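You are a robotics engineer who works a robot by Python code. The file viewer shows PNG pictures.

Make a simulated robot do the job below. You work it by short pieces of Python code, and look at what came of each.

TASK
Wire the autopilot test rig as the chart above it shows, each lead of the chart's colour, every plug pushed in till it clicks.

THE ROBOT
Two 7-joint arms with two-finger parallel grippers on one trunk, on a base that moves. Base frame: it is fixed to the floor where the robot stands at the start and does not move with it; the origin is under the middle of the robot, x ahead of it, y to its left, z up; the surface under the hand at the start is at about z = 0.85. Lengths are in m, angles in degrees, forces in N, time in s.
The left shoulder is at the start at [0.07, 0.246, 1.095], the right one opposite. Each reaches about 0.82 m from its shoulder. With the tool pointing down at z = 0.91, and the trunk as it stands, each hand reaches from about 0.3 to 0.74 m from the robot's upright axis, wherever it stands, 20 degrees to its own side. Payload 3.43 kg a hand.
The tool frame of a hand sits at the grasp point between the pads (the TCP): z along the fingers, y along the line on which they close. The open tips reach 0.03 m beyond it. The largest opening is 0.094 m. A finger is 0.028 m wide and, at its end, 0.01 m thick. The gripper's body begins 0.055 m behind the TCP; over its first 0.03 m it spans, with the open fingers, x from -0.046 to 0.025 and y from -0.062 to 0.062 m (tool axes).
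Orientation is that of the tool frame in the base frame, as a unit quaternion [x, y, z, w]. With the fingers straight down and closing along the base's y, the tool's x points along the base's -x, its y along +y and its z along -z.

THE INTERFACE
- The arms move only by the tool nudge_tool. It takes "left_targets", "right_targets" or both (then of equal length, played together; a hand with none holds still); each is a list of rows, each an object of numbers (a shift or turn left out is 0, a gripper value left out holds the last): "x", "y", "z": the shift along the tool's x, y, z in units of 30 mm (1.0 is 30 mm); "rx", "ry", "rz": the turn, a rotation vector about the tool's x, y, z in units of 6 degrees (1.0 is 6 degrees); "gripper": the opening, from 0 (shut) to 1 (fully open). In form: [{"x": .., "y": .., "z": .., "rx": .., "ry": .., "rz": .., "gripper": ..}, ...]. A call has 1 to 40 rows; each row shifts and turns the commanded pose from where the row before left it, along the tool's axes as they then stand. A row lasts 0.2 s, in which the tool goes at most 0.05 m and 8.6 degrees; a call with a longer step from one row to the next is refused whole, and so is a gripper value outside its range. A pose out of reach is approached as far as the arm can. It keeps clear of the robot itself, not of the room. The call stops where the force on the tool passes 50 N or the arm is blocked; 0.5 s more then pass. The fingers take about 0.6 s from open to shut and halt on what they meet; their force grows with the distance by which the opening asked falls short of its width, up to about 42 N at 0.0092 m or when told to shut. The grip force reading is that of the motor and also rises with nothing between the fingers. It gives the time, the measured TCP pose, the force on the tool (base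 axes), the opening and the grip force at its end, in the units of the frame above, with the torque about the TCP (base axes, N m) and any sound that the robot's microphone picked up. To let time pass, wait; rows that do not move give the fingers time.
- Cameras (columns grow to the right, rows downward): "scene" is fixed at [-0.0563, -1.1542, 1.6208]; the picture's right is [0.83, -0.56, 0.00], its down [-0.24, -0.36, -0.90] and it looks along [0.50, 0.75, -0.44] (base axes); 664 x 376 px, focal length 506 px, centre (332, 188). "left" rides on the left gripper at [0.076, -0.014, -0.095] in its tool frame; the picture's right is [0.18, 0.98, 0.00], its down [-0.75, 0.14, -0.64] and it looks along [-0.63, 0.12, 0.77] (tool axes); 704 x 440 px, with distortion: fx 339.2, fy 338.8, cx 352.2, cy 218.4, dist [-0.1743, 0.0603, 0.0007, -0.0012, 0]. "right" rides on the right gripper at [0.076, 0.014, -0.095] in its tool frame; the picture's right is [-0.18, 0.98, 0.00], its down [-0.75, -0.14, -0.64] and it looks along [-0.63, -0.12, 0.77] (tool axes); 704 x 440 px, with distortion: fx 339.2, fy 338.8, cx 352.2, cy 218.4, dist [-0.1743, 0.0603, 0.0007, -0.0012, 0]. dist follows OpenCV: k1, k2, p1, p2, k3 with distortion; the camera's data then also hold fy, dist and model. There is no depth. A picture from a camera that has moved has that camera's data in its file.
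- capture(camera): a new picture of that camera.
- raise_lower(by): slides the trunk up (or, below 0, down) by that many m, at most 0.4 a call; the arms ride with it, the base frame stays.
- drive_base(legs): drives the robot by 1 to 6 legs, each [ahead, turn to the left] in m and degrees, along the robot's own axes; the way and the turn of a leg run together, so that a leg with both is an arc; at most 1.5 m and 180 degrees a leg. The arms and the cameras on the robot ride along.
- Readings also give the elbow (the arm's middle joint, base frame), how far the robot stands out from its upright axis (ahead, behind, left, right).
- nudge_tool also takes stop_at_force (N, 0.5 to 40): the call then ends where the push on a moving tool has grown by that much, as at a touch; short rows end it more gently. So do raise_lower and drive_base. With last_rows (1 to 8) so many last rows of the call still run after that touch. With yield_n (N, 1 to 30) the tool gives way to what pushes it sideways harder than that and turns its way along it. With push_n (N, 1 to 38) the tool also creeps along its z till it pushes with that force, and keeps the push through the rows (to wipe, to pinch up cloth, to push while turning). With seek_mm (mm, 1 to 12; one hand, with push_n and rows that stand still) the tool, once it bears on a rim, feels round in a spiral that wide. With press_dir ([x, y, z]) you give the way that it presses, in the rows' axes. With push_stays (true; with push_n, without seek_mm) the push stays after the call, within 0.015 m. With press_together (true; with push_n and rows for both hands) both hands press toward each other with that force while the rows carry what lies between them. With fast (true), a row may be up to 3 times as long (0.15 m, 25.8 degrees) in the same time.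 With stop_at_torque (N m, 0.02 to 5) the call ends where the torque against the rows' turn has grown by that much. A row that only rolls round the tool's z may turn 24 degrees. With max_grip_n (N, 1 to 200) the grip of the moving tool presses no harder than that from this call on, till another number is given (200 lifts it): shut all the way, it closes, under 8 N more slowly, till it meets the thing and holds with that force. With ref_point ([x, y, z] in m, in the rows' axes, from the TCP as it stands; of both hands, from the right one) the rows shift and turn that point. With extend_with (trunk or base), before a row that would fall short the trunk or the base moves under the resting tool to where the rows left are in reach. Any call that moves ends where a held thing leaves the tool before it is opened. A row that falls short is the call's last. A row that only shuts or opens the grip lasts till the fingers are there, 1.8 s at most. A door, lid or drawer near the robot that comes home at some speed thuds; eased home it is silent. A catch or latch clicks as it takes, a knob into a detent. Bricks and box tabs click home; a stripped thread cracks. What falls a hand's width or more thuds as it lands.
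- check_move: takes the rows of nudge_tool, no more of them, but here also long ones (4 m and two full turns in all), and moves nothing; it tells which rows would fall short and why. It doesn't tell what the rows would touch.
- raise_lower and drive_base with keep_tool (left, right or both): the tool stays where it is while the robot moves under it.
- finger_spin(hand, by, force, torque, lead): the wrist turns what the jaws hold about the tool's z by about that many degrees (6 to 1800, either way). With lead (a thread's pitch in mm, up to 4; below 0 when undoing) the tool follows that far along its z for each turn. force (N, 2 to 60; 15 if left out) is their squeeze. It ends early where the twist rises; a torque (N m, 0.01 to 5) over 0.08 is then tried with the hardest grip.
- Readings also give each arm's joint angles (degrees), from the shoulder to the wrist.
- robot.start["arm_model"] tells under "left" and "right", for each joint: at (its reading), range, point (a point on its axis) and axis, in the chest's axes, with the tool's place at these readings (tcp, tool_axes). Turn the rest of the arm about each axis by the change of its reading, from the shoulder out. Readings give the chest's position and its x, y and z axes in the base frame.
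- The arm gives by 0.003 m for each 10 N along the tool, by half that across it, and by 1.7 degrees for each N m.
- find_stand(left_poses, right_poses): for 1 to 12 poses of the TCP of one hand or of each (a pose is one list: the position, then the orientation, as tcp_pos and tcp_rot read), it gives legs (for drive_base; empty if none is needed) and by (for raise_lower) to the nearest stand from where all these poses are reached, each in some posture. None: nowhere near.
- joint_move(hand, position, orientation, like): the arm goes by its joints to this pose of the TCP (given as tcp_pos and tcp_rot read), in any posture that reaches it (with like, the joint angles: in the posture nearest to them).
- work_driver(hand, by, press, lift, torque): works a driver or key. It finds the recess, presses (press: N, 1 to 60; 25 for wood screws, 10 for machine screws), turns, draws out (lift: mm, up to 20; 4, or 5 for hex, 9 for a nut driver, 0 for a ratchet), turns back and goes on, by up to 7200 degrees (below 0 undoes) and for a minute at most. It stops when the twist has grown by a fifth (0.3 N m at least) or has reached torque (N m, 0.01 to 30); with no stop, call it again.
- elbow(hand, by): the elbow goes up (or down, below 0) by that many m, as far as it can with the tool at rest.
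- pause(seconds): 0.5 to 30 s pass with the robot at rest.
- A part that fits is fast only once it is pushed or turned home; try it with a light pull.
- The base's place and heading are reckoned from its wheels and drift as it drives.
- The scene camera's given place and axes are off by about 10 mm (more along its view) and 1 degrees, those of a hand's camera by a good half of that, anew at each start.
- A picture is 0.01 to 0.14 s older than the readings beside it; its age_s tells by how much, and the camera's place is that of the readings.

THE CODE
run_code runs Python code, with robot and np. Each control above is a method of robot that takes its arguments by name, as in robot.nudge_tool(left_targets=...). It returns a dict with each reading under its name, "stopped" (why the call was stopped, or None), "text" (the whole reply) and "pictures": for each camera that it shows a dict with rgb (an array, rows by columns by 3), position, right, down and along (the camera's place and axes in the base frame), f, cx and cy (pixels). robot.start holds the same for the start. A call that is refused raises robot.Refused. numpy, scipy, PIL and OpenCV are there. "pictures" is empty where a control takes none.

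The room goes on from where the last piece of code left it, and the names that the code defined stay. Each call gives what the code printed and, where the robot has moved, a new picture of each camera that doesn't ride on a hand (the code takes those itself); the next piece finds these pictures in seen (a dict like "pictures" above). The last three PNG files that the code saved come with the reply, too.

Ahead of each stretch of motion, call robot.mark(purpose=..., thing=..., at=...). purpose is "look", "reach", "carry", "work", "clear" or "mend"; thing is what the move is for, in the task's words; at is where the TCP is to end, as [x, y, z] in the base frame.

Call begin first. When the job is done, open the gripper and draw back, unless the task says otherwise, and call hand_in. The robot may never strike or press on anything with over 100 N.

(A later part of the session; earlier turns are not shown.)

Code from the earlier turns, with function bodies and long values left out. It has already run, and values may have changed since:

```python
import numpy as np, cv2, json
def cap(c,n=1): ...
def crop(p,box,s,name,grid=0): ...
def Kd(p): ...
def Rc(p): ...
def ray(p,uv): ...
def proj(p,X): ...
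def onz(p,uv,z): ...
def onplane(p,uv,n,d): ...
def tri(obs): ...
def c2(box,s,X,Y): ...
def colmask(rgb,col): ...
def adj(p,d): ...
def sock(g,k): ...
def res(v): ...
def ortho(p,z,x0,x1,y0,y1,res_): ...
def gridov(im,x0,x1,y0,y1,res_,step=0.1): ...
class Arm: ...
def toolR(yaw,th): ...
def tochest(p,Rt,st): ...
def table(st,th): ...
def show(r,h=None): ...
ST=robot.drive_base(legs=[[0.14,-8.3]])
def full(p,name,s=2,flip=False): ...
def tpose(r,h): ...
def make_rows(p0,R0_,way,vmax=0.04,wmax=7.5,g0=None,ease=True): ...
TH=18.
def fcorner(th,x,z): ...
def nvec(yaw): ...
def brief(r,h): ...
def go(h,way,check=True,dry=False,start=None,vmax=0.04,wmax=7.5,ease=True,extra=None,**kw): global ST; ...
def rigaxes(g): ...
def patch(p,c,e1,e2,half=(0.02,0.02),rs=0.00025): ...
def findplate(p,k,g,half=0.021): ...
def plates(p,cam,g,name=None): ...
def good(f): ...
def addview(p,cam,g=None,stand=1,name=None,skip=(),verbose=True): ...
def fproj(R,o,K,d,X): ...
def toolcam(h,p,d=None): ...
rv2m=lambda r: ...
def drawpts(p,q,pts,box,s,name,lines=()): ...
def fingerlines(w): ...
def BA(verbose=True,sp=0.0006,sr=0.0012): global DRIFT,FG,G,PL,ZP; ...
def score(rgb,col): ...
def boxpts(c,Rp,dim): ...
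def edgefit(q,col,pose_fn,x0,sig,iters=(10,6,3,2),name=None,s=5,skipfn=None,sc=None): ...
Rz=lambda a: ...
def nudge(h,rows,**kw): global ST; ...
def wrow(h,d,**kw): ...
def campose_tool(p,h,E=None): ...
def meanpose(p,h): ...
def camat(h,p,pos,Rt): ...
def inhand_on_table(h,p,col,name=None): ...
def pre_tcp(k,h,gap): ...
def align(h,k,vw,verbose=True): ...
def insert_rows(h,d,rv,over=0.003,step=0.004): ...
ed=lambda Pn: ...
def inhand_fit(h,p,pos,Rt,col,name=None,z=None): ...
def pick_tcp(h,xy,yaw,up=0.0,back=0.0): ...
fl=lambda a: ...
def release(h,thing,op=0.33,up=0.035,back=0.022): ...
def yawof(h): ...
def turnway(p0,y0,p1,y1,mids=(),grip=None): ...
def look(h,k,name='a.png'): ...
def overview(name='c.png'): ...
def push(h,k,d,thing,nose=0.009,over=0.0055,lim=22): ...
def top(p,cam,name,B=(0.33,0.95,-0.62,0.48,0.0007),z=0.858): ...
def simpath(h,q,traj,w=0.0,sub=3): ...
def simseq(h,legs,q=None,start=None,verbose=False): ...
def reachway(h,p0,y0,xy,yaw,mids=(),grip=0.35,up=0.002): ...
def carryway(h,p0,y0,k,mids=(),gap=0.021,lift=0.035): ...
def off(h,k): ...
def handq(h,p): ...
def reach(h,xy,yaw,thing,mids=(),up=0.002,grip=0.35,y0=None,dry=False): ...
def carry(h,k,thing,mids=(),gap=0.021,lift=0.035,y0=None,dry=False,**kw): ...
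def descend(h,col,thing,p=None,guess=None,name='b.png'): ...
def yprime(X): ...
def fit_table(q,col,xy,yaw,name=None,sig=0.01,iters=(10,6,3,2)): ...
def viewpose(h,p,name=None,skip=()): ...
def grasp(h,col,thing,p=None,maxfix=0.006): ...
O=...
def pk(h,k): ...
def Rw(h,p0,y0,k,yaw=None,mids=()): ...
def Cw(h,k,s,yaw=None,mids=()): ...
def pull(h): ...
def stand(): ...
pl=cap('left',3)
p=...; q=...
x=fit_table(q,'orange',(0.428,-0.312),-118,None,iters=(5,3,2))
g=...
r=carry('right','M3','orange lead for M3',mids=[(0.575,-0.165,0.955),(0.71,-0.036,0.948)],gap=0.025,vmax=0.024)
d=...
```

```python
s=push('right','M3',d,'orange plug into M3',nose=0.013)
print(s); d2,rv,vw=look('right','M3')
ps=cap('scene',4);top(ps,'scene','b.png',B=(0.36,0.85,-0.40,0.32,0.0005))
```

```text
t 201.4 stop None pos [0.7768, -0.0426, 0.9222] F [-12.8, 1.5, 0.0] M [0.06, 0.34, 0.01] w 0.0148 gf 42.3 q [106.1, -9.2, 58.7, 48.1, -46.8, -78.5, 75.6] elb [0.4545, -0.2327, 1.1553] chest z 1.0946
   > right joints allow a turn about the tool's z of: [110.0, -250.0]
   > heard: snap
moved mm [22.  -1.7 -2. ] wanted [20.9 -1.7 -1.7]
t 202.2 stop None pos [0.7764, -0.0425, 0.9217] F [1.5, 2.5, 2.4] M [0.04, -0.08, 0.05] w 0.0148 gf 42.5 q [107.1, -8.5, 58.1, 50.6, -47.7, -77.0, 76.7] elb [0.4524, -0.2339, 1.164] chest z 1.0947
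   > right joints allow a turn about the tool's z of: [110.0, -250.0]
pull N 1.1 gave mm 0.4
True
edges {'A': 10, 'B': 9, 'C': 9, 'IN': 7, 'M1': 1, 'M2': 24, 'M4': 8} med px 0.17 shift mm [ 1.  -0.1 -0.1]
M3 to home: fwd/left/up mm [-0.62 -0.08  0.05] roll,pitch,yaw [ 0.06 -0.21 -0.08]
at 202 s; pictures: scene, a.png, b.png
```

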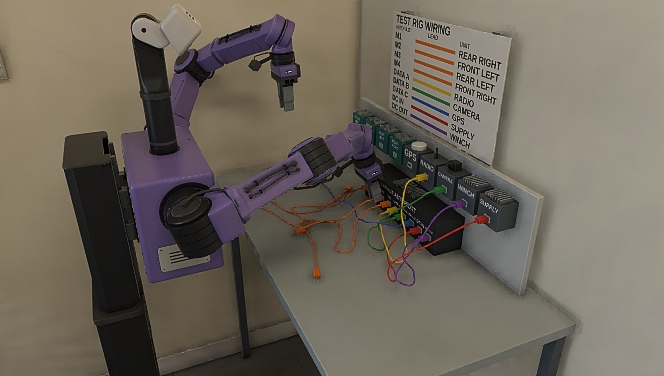

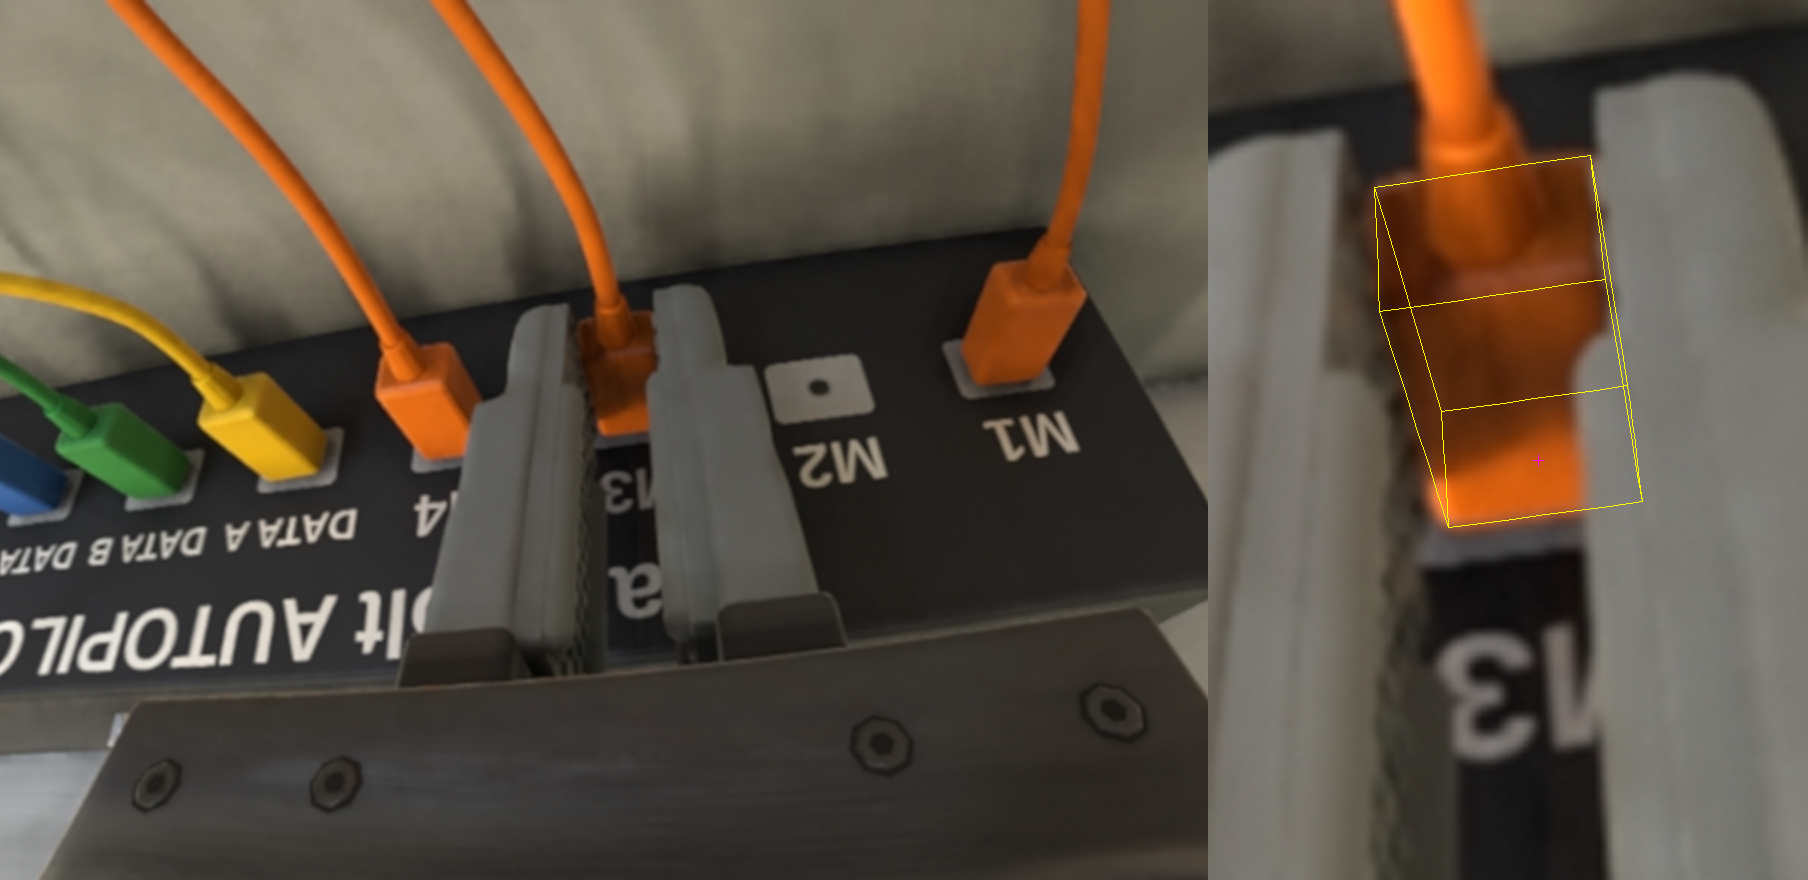

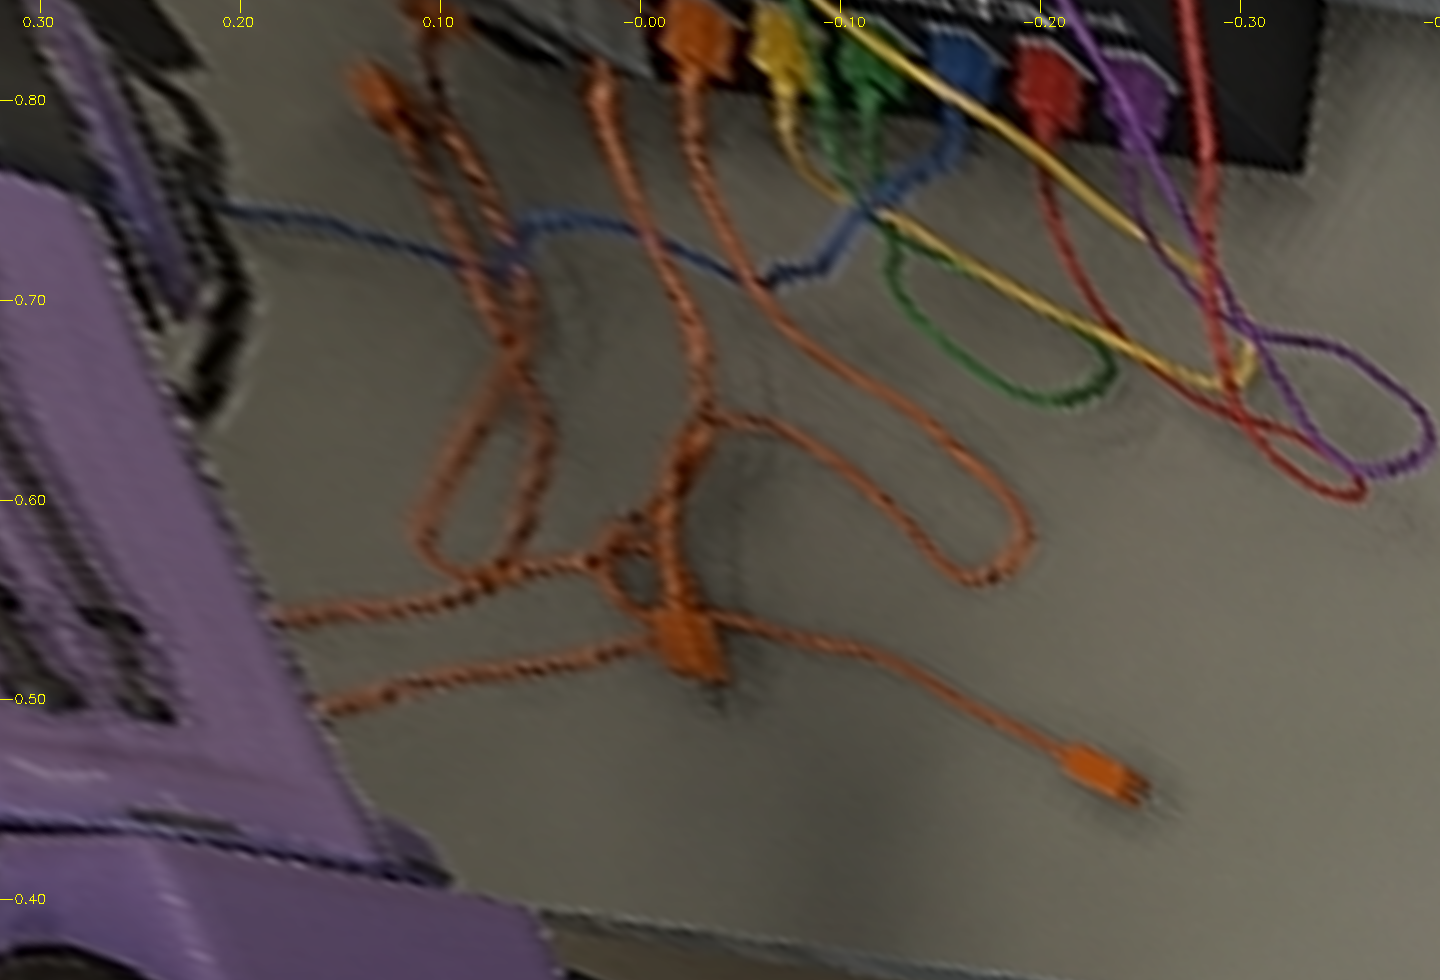

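```python
O['o2b']=(0.525,-0.03,-165);O['o1a']=(0.46,-0.237,-115)
h='left'
for DZ in(0,0.04,0.08):
    print('DZ',DZ)
    simseq(h,[Rw(h,tpose(ST,h)[0]+[0,0,DZ],-8,'o3b',100,[]),Cw(h,'o3b','M2',100,[(0.63,0.12,0.96),(0.715,0.006,0.948)]),
      Rw(h,off(h,'M2'),-8,'o4b',30,[(0.745,0.06,0.965)]),Cw(h,'o4b','U4',30,[(0.74,0.03,1.02)]),
      Rw(h,off(h,'U4'),-8,'bl2',92,[(0.73,0.1,1.04)]),Cw(h,'bl2','GPS',92,[(0.70,0.1,1.0),(0.70,-0.02,1.07)]),
      Rw(h,off(h,'GPS'),-8,'o3a',101,[(0.65,0.0,1.08)]),Cw(h,'o3a','U1',101,[(0.62,0.21,1.0)]),
      Rw(h,off(h,'U1'),-8,'o2b',-165,[(0.64,0.12,1.06)]),Cw(h,'o2b','U2',-165,[(0.6,0.02,1.03),(0.72,0.1,1.08)]),
      Rw(h,off(h,'U2'),-8,'o1a',-115,[(0.62,0.0,1.06)]),Cw(h,'o1a','U3',-115,[(0.56,-0.12,1.02),(0.70,0.02,1.08)])])
DZ=0
print(ST['text'])
```

```text
DZ 0
o3b      17 end [157.  20.   9. 133. -41. -58. 172.] err 0.1 margin [  4.  43.  74.  11. 123.  28.   0.] elbow y max 0.482 z min 0.146
M2       17 end [118.  19.  52.  83. -55. -68.  74.] err 0.2 margin [  7.  41.  95.  10. 107.  92.   2.] elbow y max 0.353 z min 0.116
o4b      8 end [121.  22.  38.  82. -53. -68. 104.] err 0.2 margin [ 41.  44.  96.  53. 110.  91.  68.] elbow y max 0.35 z min 0.12
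U4       8 end [122.   8.  60.  58. -37. -88.  69.] err 0.2 margin [ 38.  31.  87.  55. 112.  76.  70.] elbow y max 0.348 z min 0.13
bl2      16 end [132.  22.  19.  90. -34. -74. 152.] err 0.2 margin [ 27.  33.  89.  52. 127.  76.  20.] elbow y max 0.349 z min 0.148
GPS      16 end [116.  -8.  63.  40. -34. -95.  72.] err 0.2 margin [ 28.  15.  84.  38. 129.  69.  21.] elbow y max 0.349 z min 0.113
o3a      17 end [162.  13.  10. 142. -37. -50. 172.] err 6.4 margin [  0.  19.  85.   2. 127.  71.   0.] elbow y max 0.388 z min 0.131
U1       17 end [128.  38.  51.  70. -40. -86.  47.] err 0.2 margin [  0.  38.  96.   2. 117.  78.   2.] elbow y max 0.444 z min 0.135
o2b      23 end [100.  31.  75. 106. -39. -91. -60.] err 0.2 margin [ 36.  54.  71.  35. 123.  69. 112.] elbow y max 0.477 z min 0.039
U2       23 end [130.  28.  48.  71. -36. -82.  53.] err 0.1 margin [ 33.  51.  71.  36. 126.  71. 114.] elbow y max 0.437 z min 0.05
o1a      17 end [106.  -2.  72.  95. -51. -63.  -1.] err 0.2 margin [ 31.  21.  71.  33. 113.  83. 119.] elbow y max 0.404 z min 0.073
U3       16 end [129.  17.  48.  68. -32. -81.  59.] err 0.2 margin [ 30.  22.  73.  39. 115.  83. 111.] elbow y max 0.367 z min 0.087
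DZ 0.04
o3b      17 end [150.  15.   7. 132. -45. -48. 172.] err 0.1 margin [ 10.  38.  72.  10. 119.  33.   0.] elbow y max 0.489 z min 0.127
M2       17 end [116.  17.  48.  82. -58. -62.  74.] err 0.2 margin [ 13.  38.  99.  11. 104. 100.   2.] elbow y max 0.331 z min 0.104
o4b      8 end [117.  19.  35.  81. -55. -61. 104.] err 0.2 margin [ 43.  42. 100.  52. 107.  98.  68.] elbow y max 0.341 z min 0.107
U4       8 end [120.   8.  57.  62. -39. -82.  69.] err 0.2 margin [ 40.  31.  90.  53. 109.  82.  70.] elbow y max 0.34 z min 0.118
bl2      16 end [128.  19.  16.  88. -35. -67. 151.] err 0.2 margin [ 29.  33.  92.  51. 124.  83.  21.] elbow y max 0.339 z min 0.14
GPS      16 end [115.  -6.  60.  46. -37. -88.  72.] err 0.2 margin [ 30.  17.  87.  44. 126.  76.  23.] elbow y max 0.337 z min 0.107
o3a      17 end [154.   6.   8. 140. -41. -38. 172.] err 0.2 margin [  2.  20.  88.   2. 123.  77.   0.] elbow y max 0.339 z min 0.124
U1       17 end [130.  36.  41.  73. -39. -75.  43.] err 0.2 margin [  3.  31. 106.   2. 116.  89.   2.] elbow y max 0.423 z min 0.142
o2b      23 end [102.  28.  67. 105. -42. -82. -66.] err 0.2 margin [ 32.  51.  79.  32. 122.  78. 106.] elbow y max 0.476 z min 0.043
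U2       23 end [132.  25.  38.  74. -34. -71.  49.] err 0.1 margin [ 30.  48.  79.  34. 125.  80. 108.] elbow y max 0.432 z min 0.054
o1a      17 end [107.  -5.  65.  94. -52. -55.  -5.] err 0.2 margin [ 28.  18.  78.  30. 112.  94. 124.] elbow y max 0.389 z min 0.072
U3       16 end [131.  14.  39.  71. -30. -71.  55.] err 0.2 margin [ 27.  19.  80.  37. 114.  93. 115.] elbow y max 0.352 z min 0.086
DZ 0.08
o3b      17 end [142.   8.   6. 129. -48. -38. 172.] err 0.1 margin [ 15.  31.  72.  10. 115.  38.   0.] elbow y max 0.495 z min 0.105
M2       17 end [113.  15.  45.  81. -60. -56.  73.] err 0.2 margin [ 19.  33. 102.  12. 101. 107.   2.] elbow y max 0.304 z min 0.091
o4b      8 end [113.  16.  32.  79. -57. -56. 103.] err 0.2 margin [ 46.  39. 104.  52. 104. 105.  69.] elbow y max 0.329 z min 0.09
U4       8 end [118.   8.  54.  65. -42. -76.  68.] err 0.2 margin [ 42.  31.  93.  53. 107.  88.  70.] elbow y max 0.33 z min 0.102
bl2      16 end [122.  16.  14.  86. -36. -61. 149.] err 0.2 margin [ 32.  33.  95.  50. 121.  89.  23.] elbow y max 0.328 z min 0.126
GPS      16 end [113.  -6.  57.  49. -40. -82.  72.] err 0.2 margin [ 32.  17.  90.  46. 123.  82.  24.] elbow y max 0.324 z min 0.096
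o3a      17 end [145.  -2.   6. 138. -44. -27. 172.] err 0.2 margin [  7.  20.  91.   3. 120.  83.   0.] elbow y max 0.313 z min 0.114
U1       17 end [128.  36.  38.  76. -41. -69.  42.] err 0.2 margin [ 10.  23. 109.   3. 112.  95.   2.] elbow y max 0.417 z min 0.134
o2b      23 end [ 99.  26.  63. 103. -46. -77. -69.] err 0.2 margin [ 34.  49.  82.  30. 118.  84. 103.] elbow y max 0.476 z min 0.028
U2       23 end [130.  24.  35.  77. -36. -64.  48.] err 0.2 margin [ 32.  47.  83.  33. 121.  86. 105.] elbow y max 0.43 z min 0.04
o1a      17 end [103.  -7.  62.  92. -56. -51.  -6.] err 0.2 margin [ 29.  16.  82.  29. 108. 101. 125.] elbow y max 0.381 z min 0.051
U3       16 end [128.  13.  37.  73. -33. -64.  55.] err 0.2 margin [ 29.  17.  83.  35. 109. 100. 116.] elbow y max 0.346 z min 0.066
time: 202.2
left_tcp_pos: [0.5887, 0.1497, 1.1922]
left_tcp_rot: [0.073, 0.997, -0.003, 0.026]
left_wrist_force: [-0.8, -0.5, -0.7]
left_mean force: [-0.13, 0.37, -0.15]
left_moment: [0.02, -0.02, 0.0]
left_gripper_width: 0.0299
left_grasp_force: 0.1
left_joint angles: [142.4, 50.2, 74.4, 100.2, -3.4, -136.6, 102.3]
left_elbow: [0.402, 0.4087, 1.2545]
right_tcp_pos: [0.7764, -0.0425, 0.9217]
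right_tcp_rot: [0.071, 0.985, -0.011, 0.158]
right_wrist_force: [1.5, 2.5, 2.4]
right_mean force: [0.34, 1.09, 2.15]
right_moment: [0.04, -0.08, 0.05]
right_gripper_width: 0.0148
right_grasp_force: 42.5
right_joint angles: [107.1, -8.5, 58.1, 50.6, -47.7, -77.0, 76.7]
right_elbow: [0.4524, -0.2339, 1.164]
right joints allow a turn about the tool's z of: [110.0, -250.0]
trunk travel left (down, up): [-0.675, 0.165]
robot x, y, heading: [0.1365, -0.0089, -8.1]
stands out: [0.66, 0.272, 0.524, 0.309]
chest position: [0.1391, -0.0099, 1.0947]
chest axes: [[0.9901, -0.1407, 0.0001], [0.1407, 0.9901, -0.0004], [0.0, 0.0004, 1.0]]
at 202 s; pictures: none, as the robot has not moved
```

```python
h='left'
pL=tpose(ST,h)[0]
print(type(Rw(h,pL,-8,'o3b',100,[])),len(Rw(h,pL,-8,'o3b',100,[])))
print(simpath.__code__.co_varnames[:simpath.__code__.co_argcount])
for DZ in(0,0.06):
  for mid,ym,th in[((0.60,0.16,1.12),50,14),((0.60,0.17,1.10),70,18),((0.62,0.18,1.08),50,18),((0.62,0.17,1.10),75,18),((0.58,0.17,1.12),80,18),((0.63,0.19,1.06),60,18)]:
    way=[(np.array(mid)+[0,0,DZ*0.7],toolR(ym,th),0.35),(pick_tcp(h,O['o3b'][:2],100,0.04,0.003),toolR(100,TH),0.35)]
    print(DZ,mid,ym,end=' ');simseq(h,[('o3b',way)])
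DZ=0
```

```text
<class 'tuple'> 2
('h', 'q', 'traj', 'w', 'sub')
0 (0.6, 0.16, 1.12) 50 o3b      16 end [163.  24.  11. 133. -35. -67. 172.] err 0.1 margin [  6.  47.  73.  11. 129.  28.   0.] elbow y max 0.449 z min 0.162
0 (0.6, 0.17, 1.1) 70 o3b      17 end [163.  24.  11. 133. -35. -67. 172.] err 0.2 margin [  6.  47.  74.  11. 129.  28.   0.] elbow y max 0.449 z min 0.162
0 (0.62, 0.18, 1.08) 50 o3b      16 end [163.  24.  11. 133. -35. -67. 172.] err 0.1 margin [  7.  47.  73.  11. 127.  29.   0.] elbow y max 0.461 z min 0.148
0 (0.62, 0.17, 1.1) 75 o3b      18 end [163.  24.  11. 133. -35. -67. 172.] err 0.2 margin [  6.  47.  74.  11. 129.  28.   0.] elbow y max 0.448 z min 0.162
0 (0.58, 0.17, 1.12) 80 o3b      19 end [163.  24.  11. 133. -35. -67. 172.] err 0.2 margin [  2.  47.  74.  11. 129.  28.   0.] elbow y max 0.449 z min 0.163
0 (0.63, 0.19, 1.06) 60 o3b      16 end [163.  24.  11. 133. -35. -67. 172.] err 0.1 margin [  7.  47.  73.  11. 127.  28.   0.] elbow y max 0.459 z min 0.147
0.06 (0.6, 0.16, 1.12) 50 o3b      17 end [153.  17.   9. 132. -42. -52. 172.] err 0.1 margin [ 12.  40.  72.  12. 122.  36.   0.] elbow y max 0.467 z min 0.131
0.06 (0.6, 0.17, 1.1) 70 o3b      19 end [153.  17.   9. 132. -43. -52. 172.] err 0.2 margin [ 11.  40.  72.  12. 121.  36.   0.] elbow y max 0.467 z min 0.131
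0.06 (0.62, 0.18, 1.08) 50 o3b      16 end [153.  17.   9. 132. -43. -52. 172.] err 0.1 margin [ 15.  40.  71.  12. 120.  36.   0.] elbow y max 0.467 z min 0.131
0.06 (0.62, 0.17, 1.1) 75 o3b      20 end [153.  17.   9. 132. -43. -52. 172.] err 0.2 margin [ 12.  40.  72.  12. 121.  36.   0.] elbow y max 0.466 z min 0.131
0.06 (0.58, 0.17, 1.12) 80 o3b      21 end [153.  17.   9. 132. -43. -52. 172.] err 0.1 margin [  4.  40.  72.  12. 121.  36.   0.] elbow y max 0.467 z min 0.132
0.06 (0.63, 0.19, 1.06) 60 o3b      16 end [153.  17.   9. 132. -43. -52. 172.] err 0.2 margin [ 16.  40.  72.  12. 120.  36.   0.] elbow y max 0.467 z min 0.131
at 202 s; pictures: none, as the robot has not moved
```

```python
release('right','orange lead at M3')
park=np.array([0.44,-0.37,1.13])
robot.mark(purpose='clear',thing='orange lead at M3',at=fl(park))
r=go('right',[((0.665,-0.075,1.02),toolR(-8,15)),(park,toolR(5,5))])
p=cap('right',4);full(p,'a.png');q=top(p,'right','b.png',B=(0.40,0.80,-0.35,0.2,0.0004))
pl=cap('left',4);top(pl,'left','c.png',B=(0.55,0.87,-0.35,0.32,0.0005))
```

```text
t 203.8 stop None pos [0.7544, -0.0399, 0.9561] F [1.0, -0.1, 0.5] M [0.04, -0.01, -0.01] w 0.0308 gf 0.0 q [112.9, -4.8, 60.1, 59.3, -46.3, -79.2, 81.2] elb [0.4488, -0.2474, 1.1961] chest z 1.0949
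   > right joints allow a turn about the tool's z of: [100.0, -260.0]
14 rows; err mm [-1.1  0.5 -1.5] deg [ 0.26 -0.27 -0.17]
t 207.1 stop None pos [0.4389, -0.3695, 1.1285] F [-0.5, 0.1, -0.5] M [-0.01, 0.03, 0.01] w 0.0308 gf 0.1 q [156.2, 79.3, 62.9, 123.6, -4.9, -142.9, 90.6] elb [0.1771, -0.5434, 1.1622] chest z 1.095
   > right joints allow a turn about the tool's z of: [80.0, -280.0]
at 207 s; pictures: scene, a.png, b.png, c.png
```

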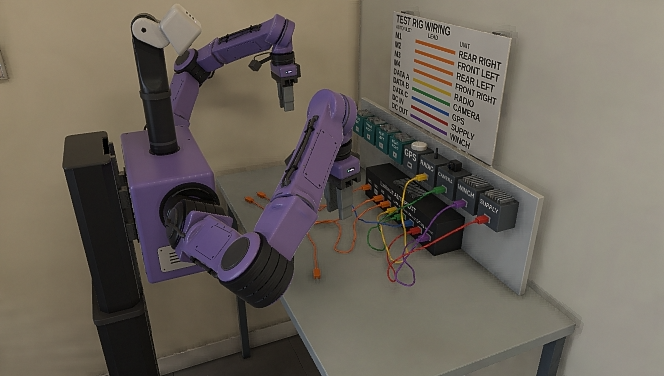

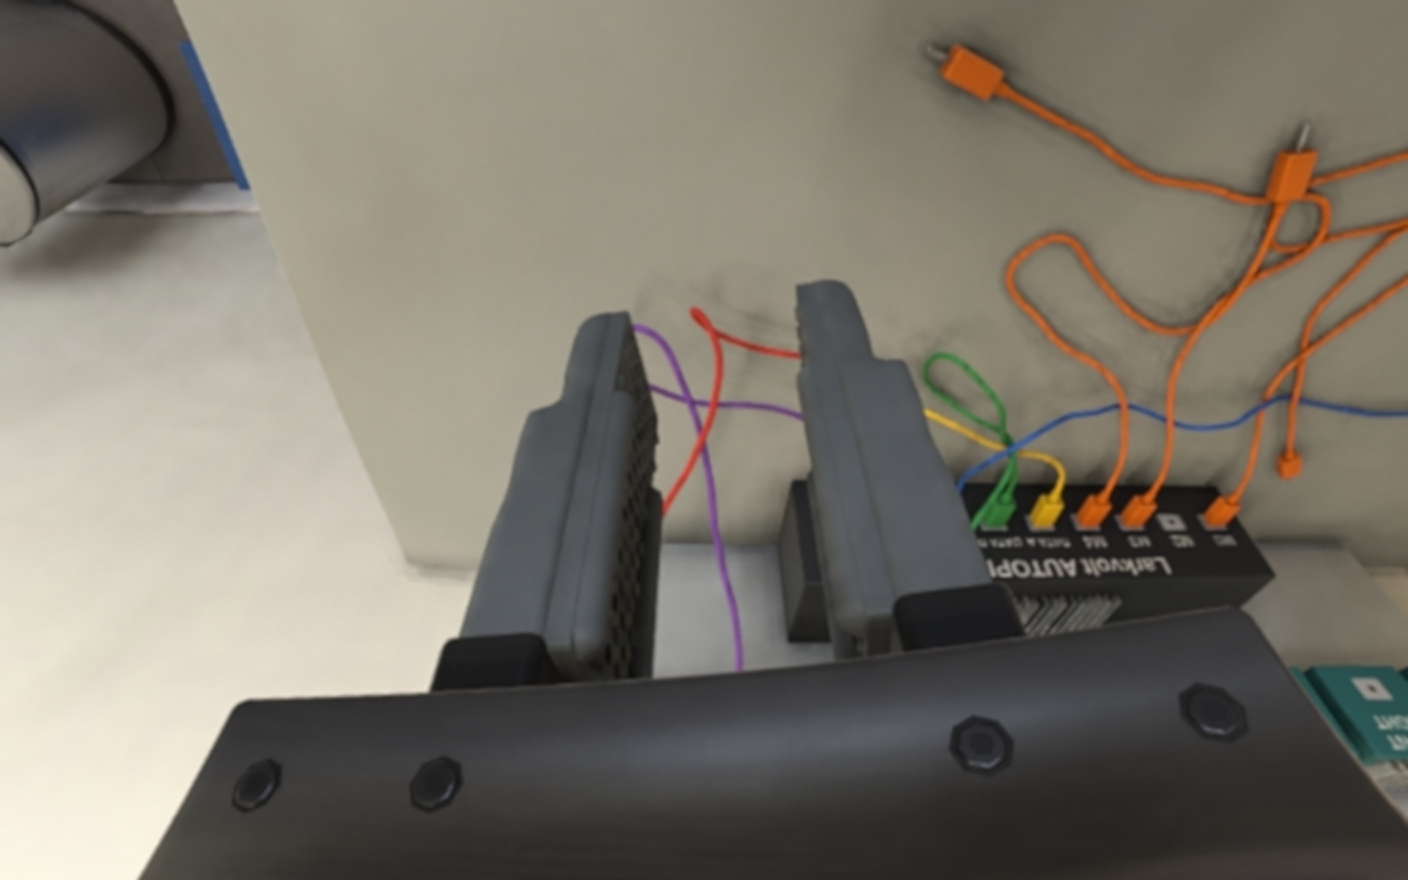

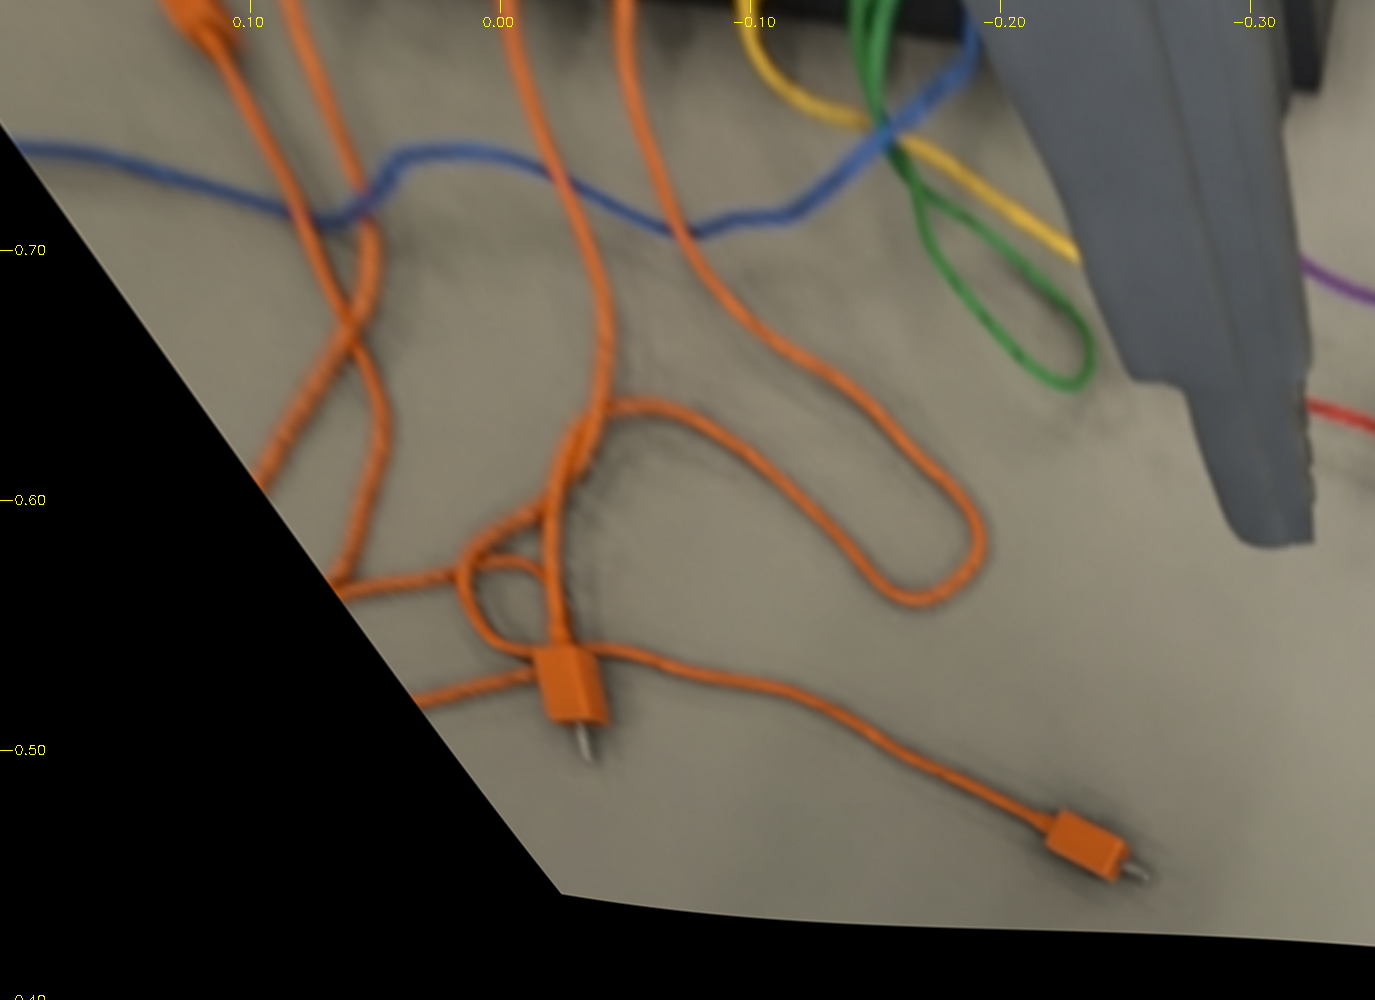

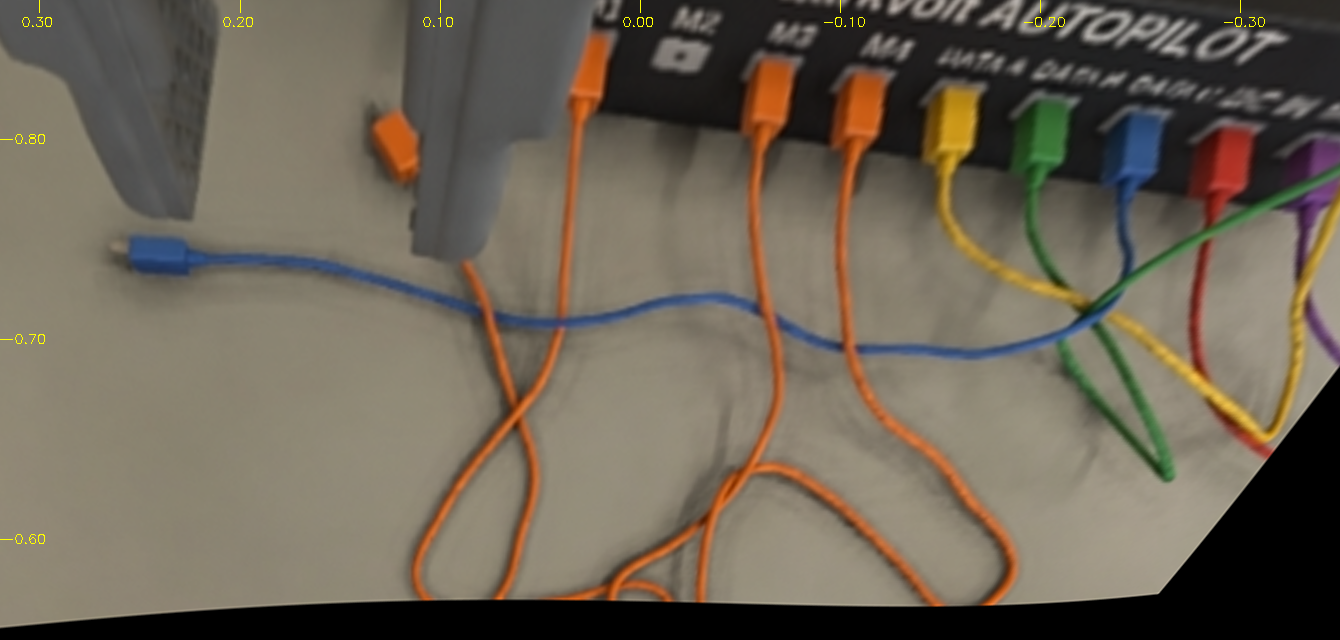

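```python
h='left'
tg=pick_tcp(h,O['o3b'][:2],100,0.04,0.003)
robot.mark(purpose='reach',thing='orange lead for M2',at=fl(tg))
r=go(h,[((0.595,0.165,1.115),toolR(55,14),0.35),(tg,toolR(100,TH),0.35)])
if r:
    print(ST['stands out'] if 'stands out' in ST else [k for k in ST])
    p=cap(h,3);full(p,'a.png')
    q=top(p,h,'b.png',B=(0.40,0.76,0.12,0.42,0.0004))
```

```text
16 rows; err mm [-1.7  1.8 -0.4] deg [ 0.1   0.25 -0.11]
t 210.9 stop None pos [0.5313, 0.2231, 0.9246] F [-0.4, -0.7, -0.1] M [0.03, -0.03, -0.02] w 0.0328 gf 0.2 q [163.0, 24.6, 11.1, 133.2, -35.4, -67.5, 172.4] elb [0.3634, 0.3243, 1.3384] chest z 1.0946
   > left joints allow a turn about the tool's z of: [360.0, -50.0]
[0.434, 0.272, 0.43, 0.596]
at 211 s; pictures: scene, a.png, b.png
```

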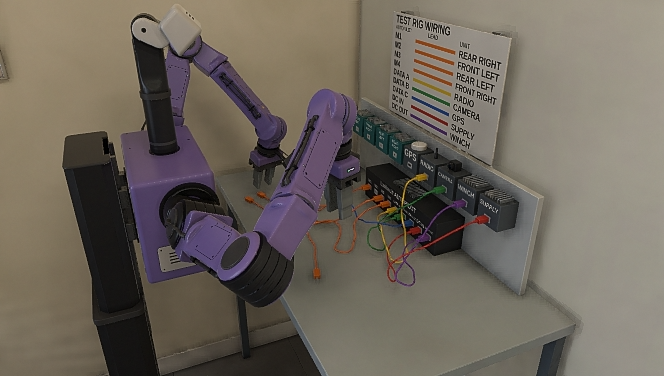

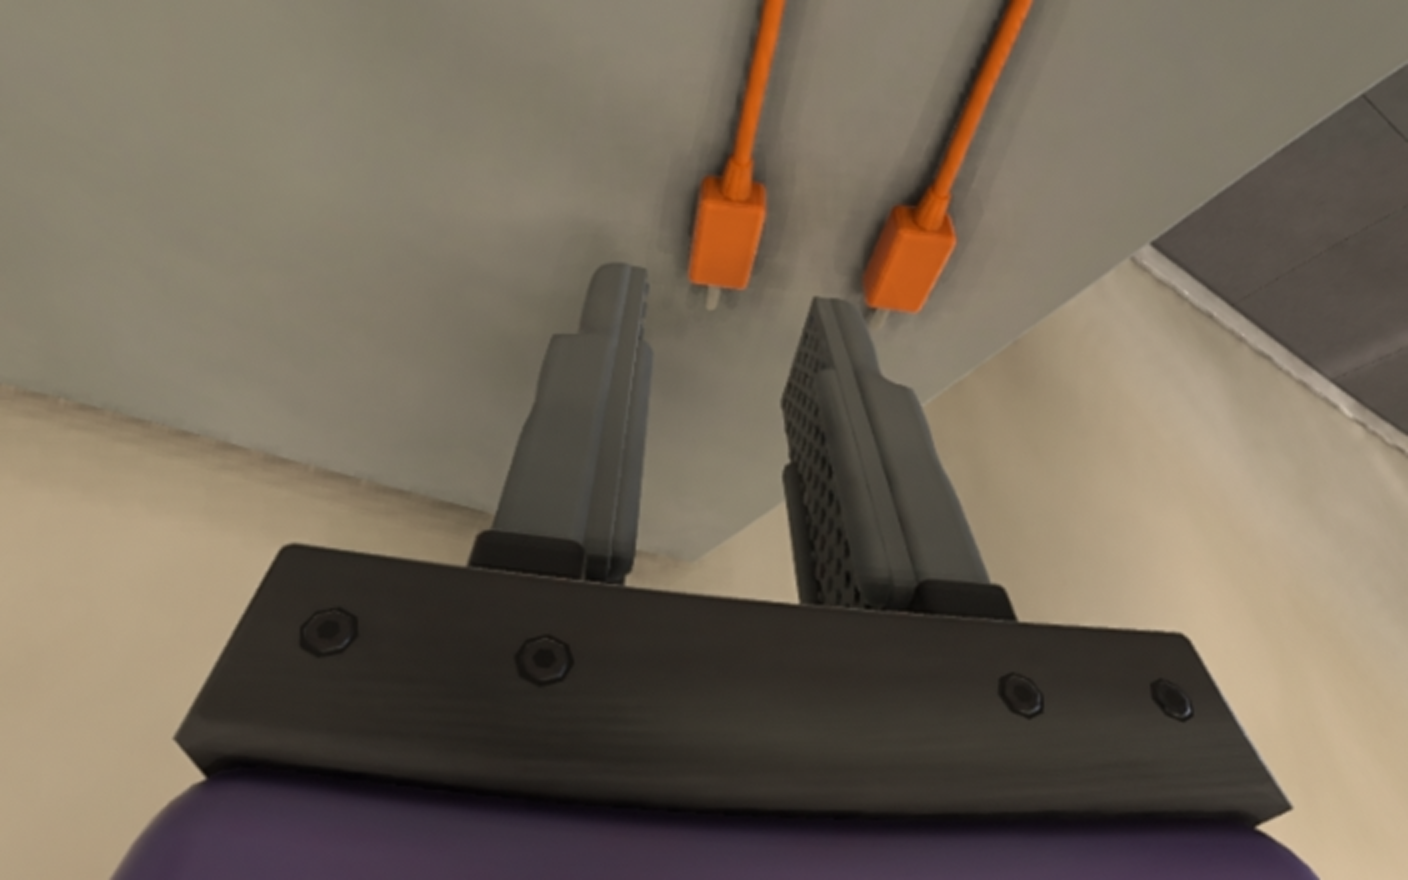

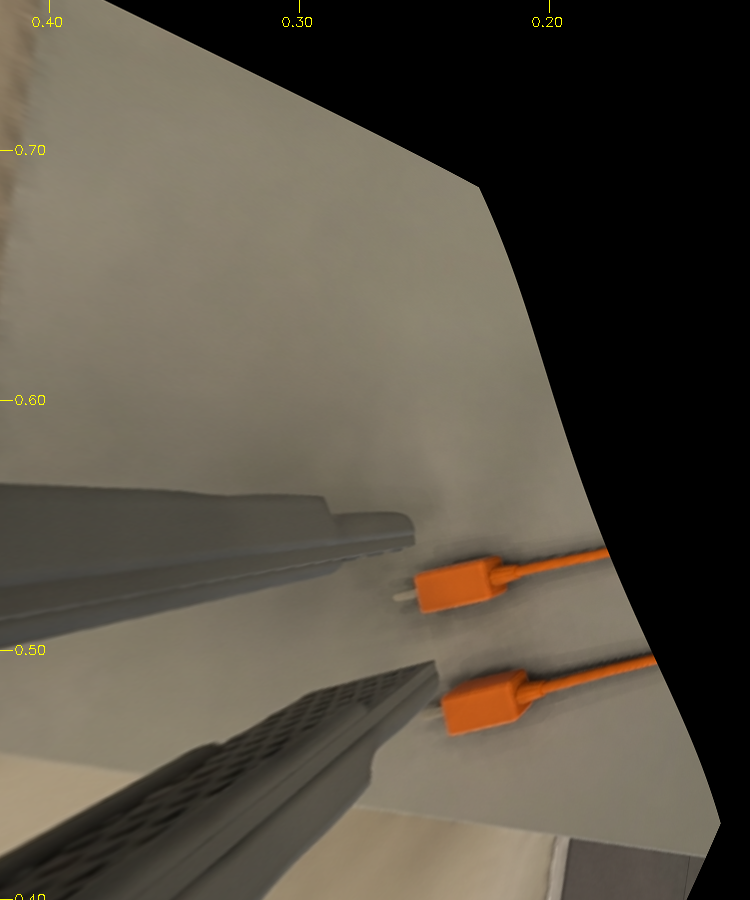

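```python
x=fit_table(q,'orange',(0.48,0.225),102,None,iters=(5,3,2));print('o3a',x[:3]);O['o3a']=tuple(x[0])
r=descend('left','orange','orange lead for M2',p=p)
if r: g=grasp('left','orange','orange lead for M2')
if r and g is not None: full(g,'a.png')
```

```text
o3a (array([  0.4811,   0.2237, 103.2658]), 0.10618411035562327, 43)
plug [  0.5274   0.235  102.1152] 0.16 45
4 rows; err mm [ 0.1 -0.5  1.2] deg [-0.07 -0.06  0.12]
t 212.2 stop None pos [0.5304, 0.2208, 0.8865] F [0.0, 0.1, 0.0] M [-0.01, 0.0, 0.02] w 0.0328 gf 0.1 q [157.4, 14.8, 7.9, 132.8, -35.4, -53.3, 168.7] elb [0.3886, 0.2761, 1.3435] chest z 1.0943
   > left joints allow a turn about the tool's z of: [360.0, -40.0]
plug [  0.5275   0.2347 102.3837] res 0.33 48 fix mm [-0.3  0.7 -1.3] dyaw 0.1
t 213.4 stop None pos [0.5302, 0.2221, 0.8841] F [-0.3, 0.1, 0.4] M [0.0, 0.01, 0.01] w 0.0146 gf 42.0 q [157.3, 13.3, 7.2, 132.8, -34.5, -51.8, 167.2] elb [0.3859, 0.268, 1.3447] chest z 1.0945
   > left joints allow a turn about the tool's z of: [360.0, -40.0]
in hand (fwd,left,up) mm [ 13.7   0.6 -24.9] rot [ 0.03 -0.12  0.57] L,W [26.8 12.4] res 0.26 33
at 214 s; pictures: scene, b.png, a.png
```

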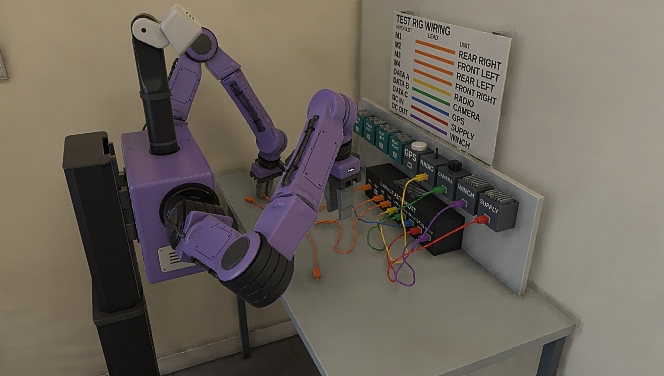

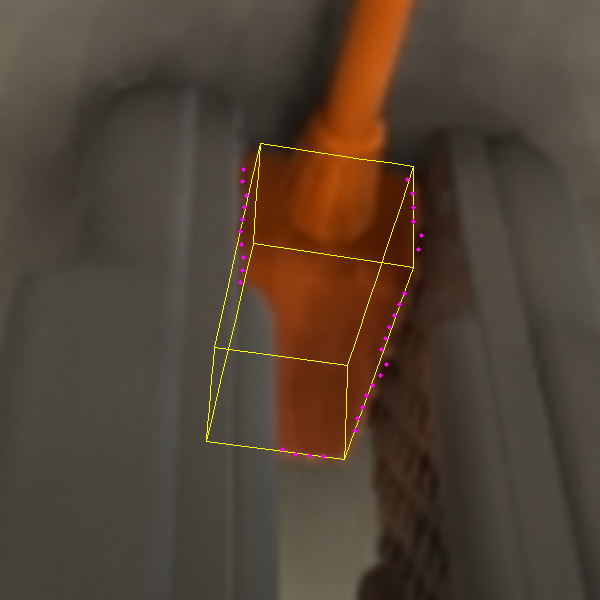

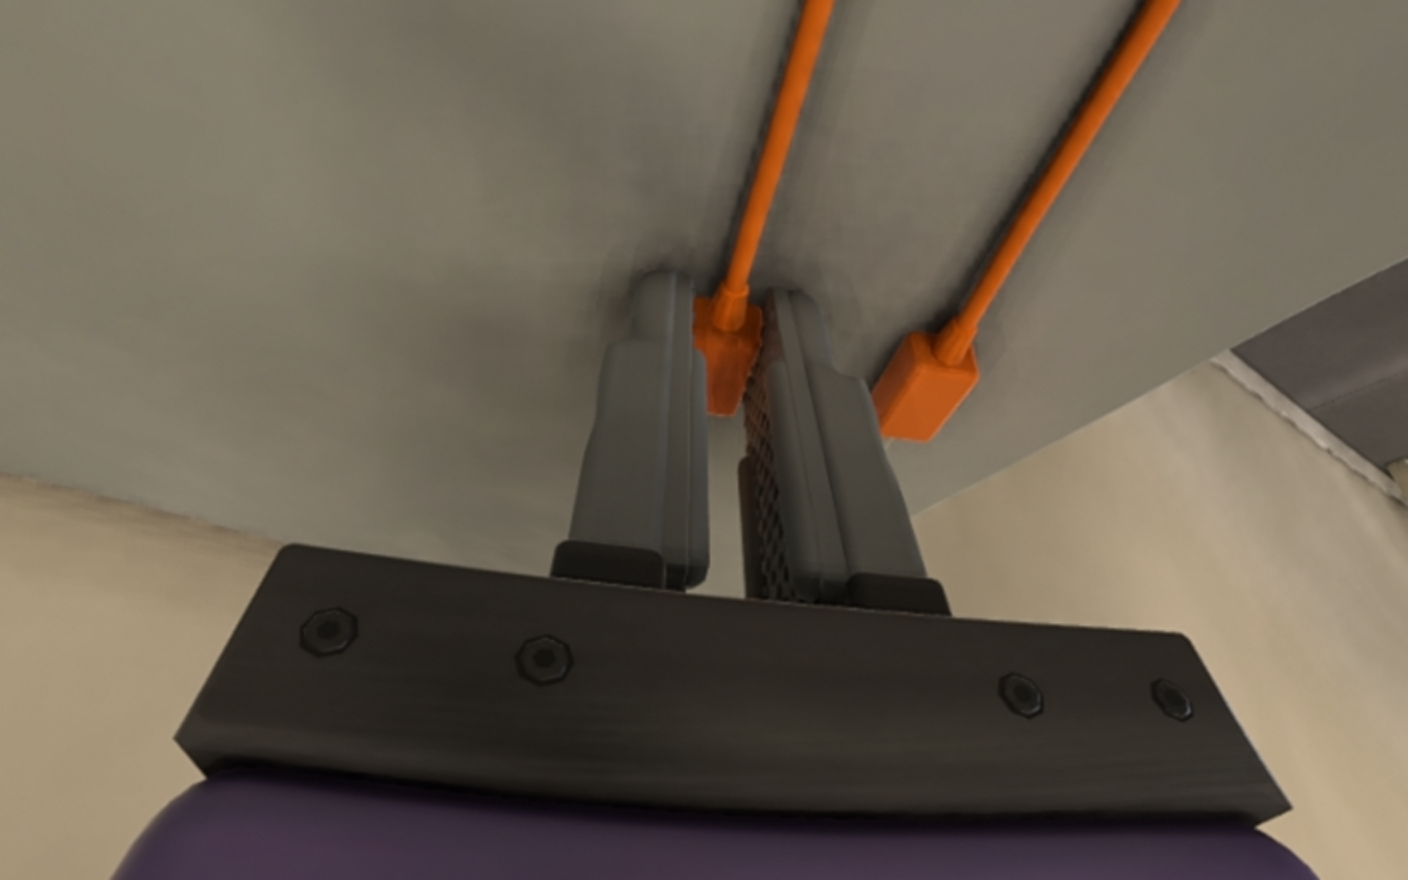

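```python
r=carry('left','M2','orange lead for M2',mids=[(0.62,0.125,0.958),(0.72,0.010,0.95)],gap=0.025,vmax=0.027)
if r:
    d,rv,vw=look('left','M2')
    pr=cap('right',3);top(pr,'right','b.png',B=(0.40,0.80,-0.35,0.2,0.0004))
    ps=cap('scene',4);crop(ps,(220,160,480,320),5,'c.png',False)
```

```text
18 rows; err mm [ 0.  -2.9 -0.7] deg [ 0.24 -0.24  0.03]
t 217.6 stop None pos [0.7613, -0.0012, 0.9218] F [0.6, 0.0, -0.6] M [-0.03, 0.01, 0.03] w 0.0146 gf 42.3 q [123.2, 14.4, 43.9, 83.0, -49.2, -60.9, 70.2] elb [0.4969, 0.2412, 1.2325] chest z 1.0941
   > left joints allow a turn about the tool's z of: [250.0, -140.0]
edges {'A': 10, 'B': 10, 'M2': 10, 'M3': 11, 'M4': 9} med px 0.12 shift mm [0.7 0.2 1.6]
M2 to home: fwd/left/up mm [21.45  2.58 -0.78] roll,pitch,yaw [ 0.24 -0.17  0.12]
at 218 s; pictures: scene, a.png, b.png, c.png
```

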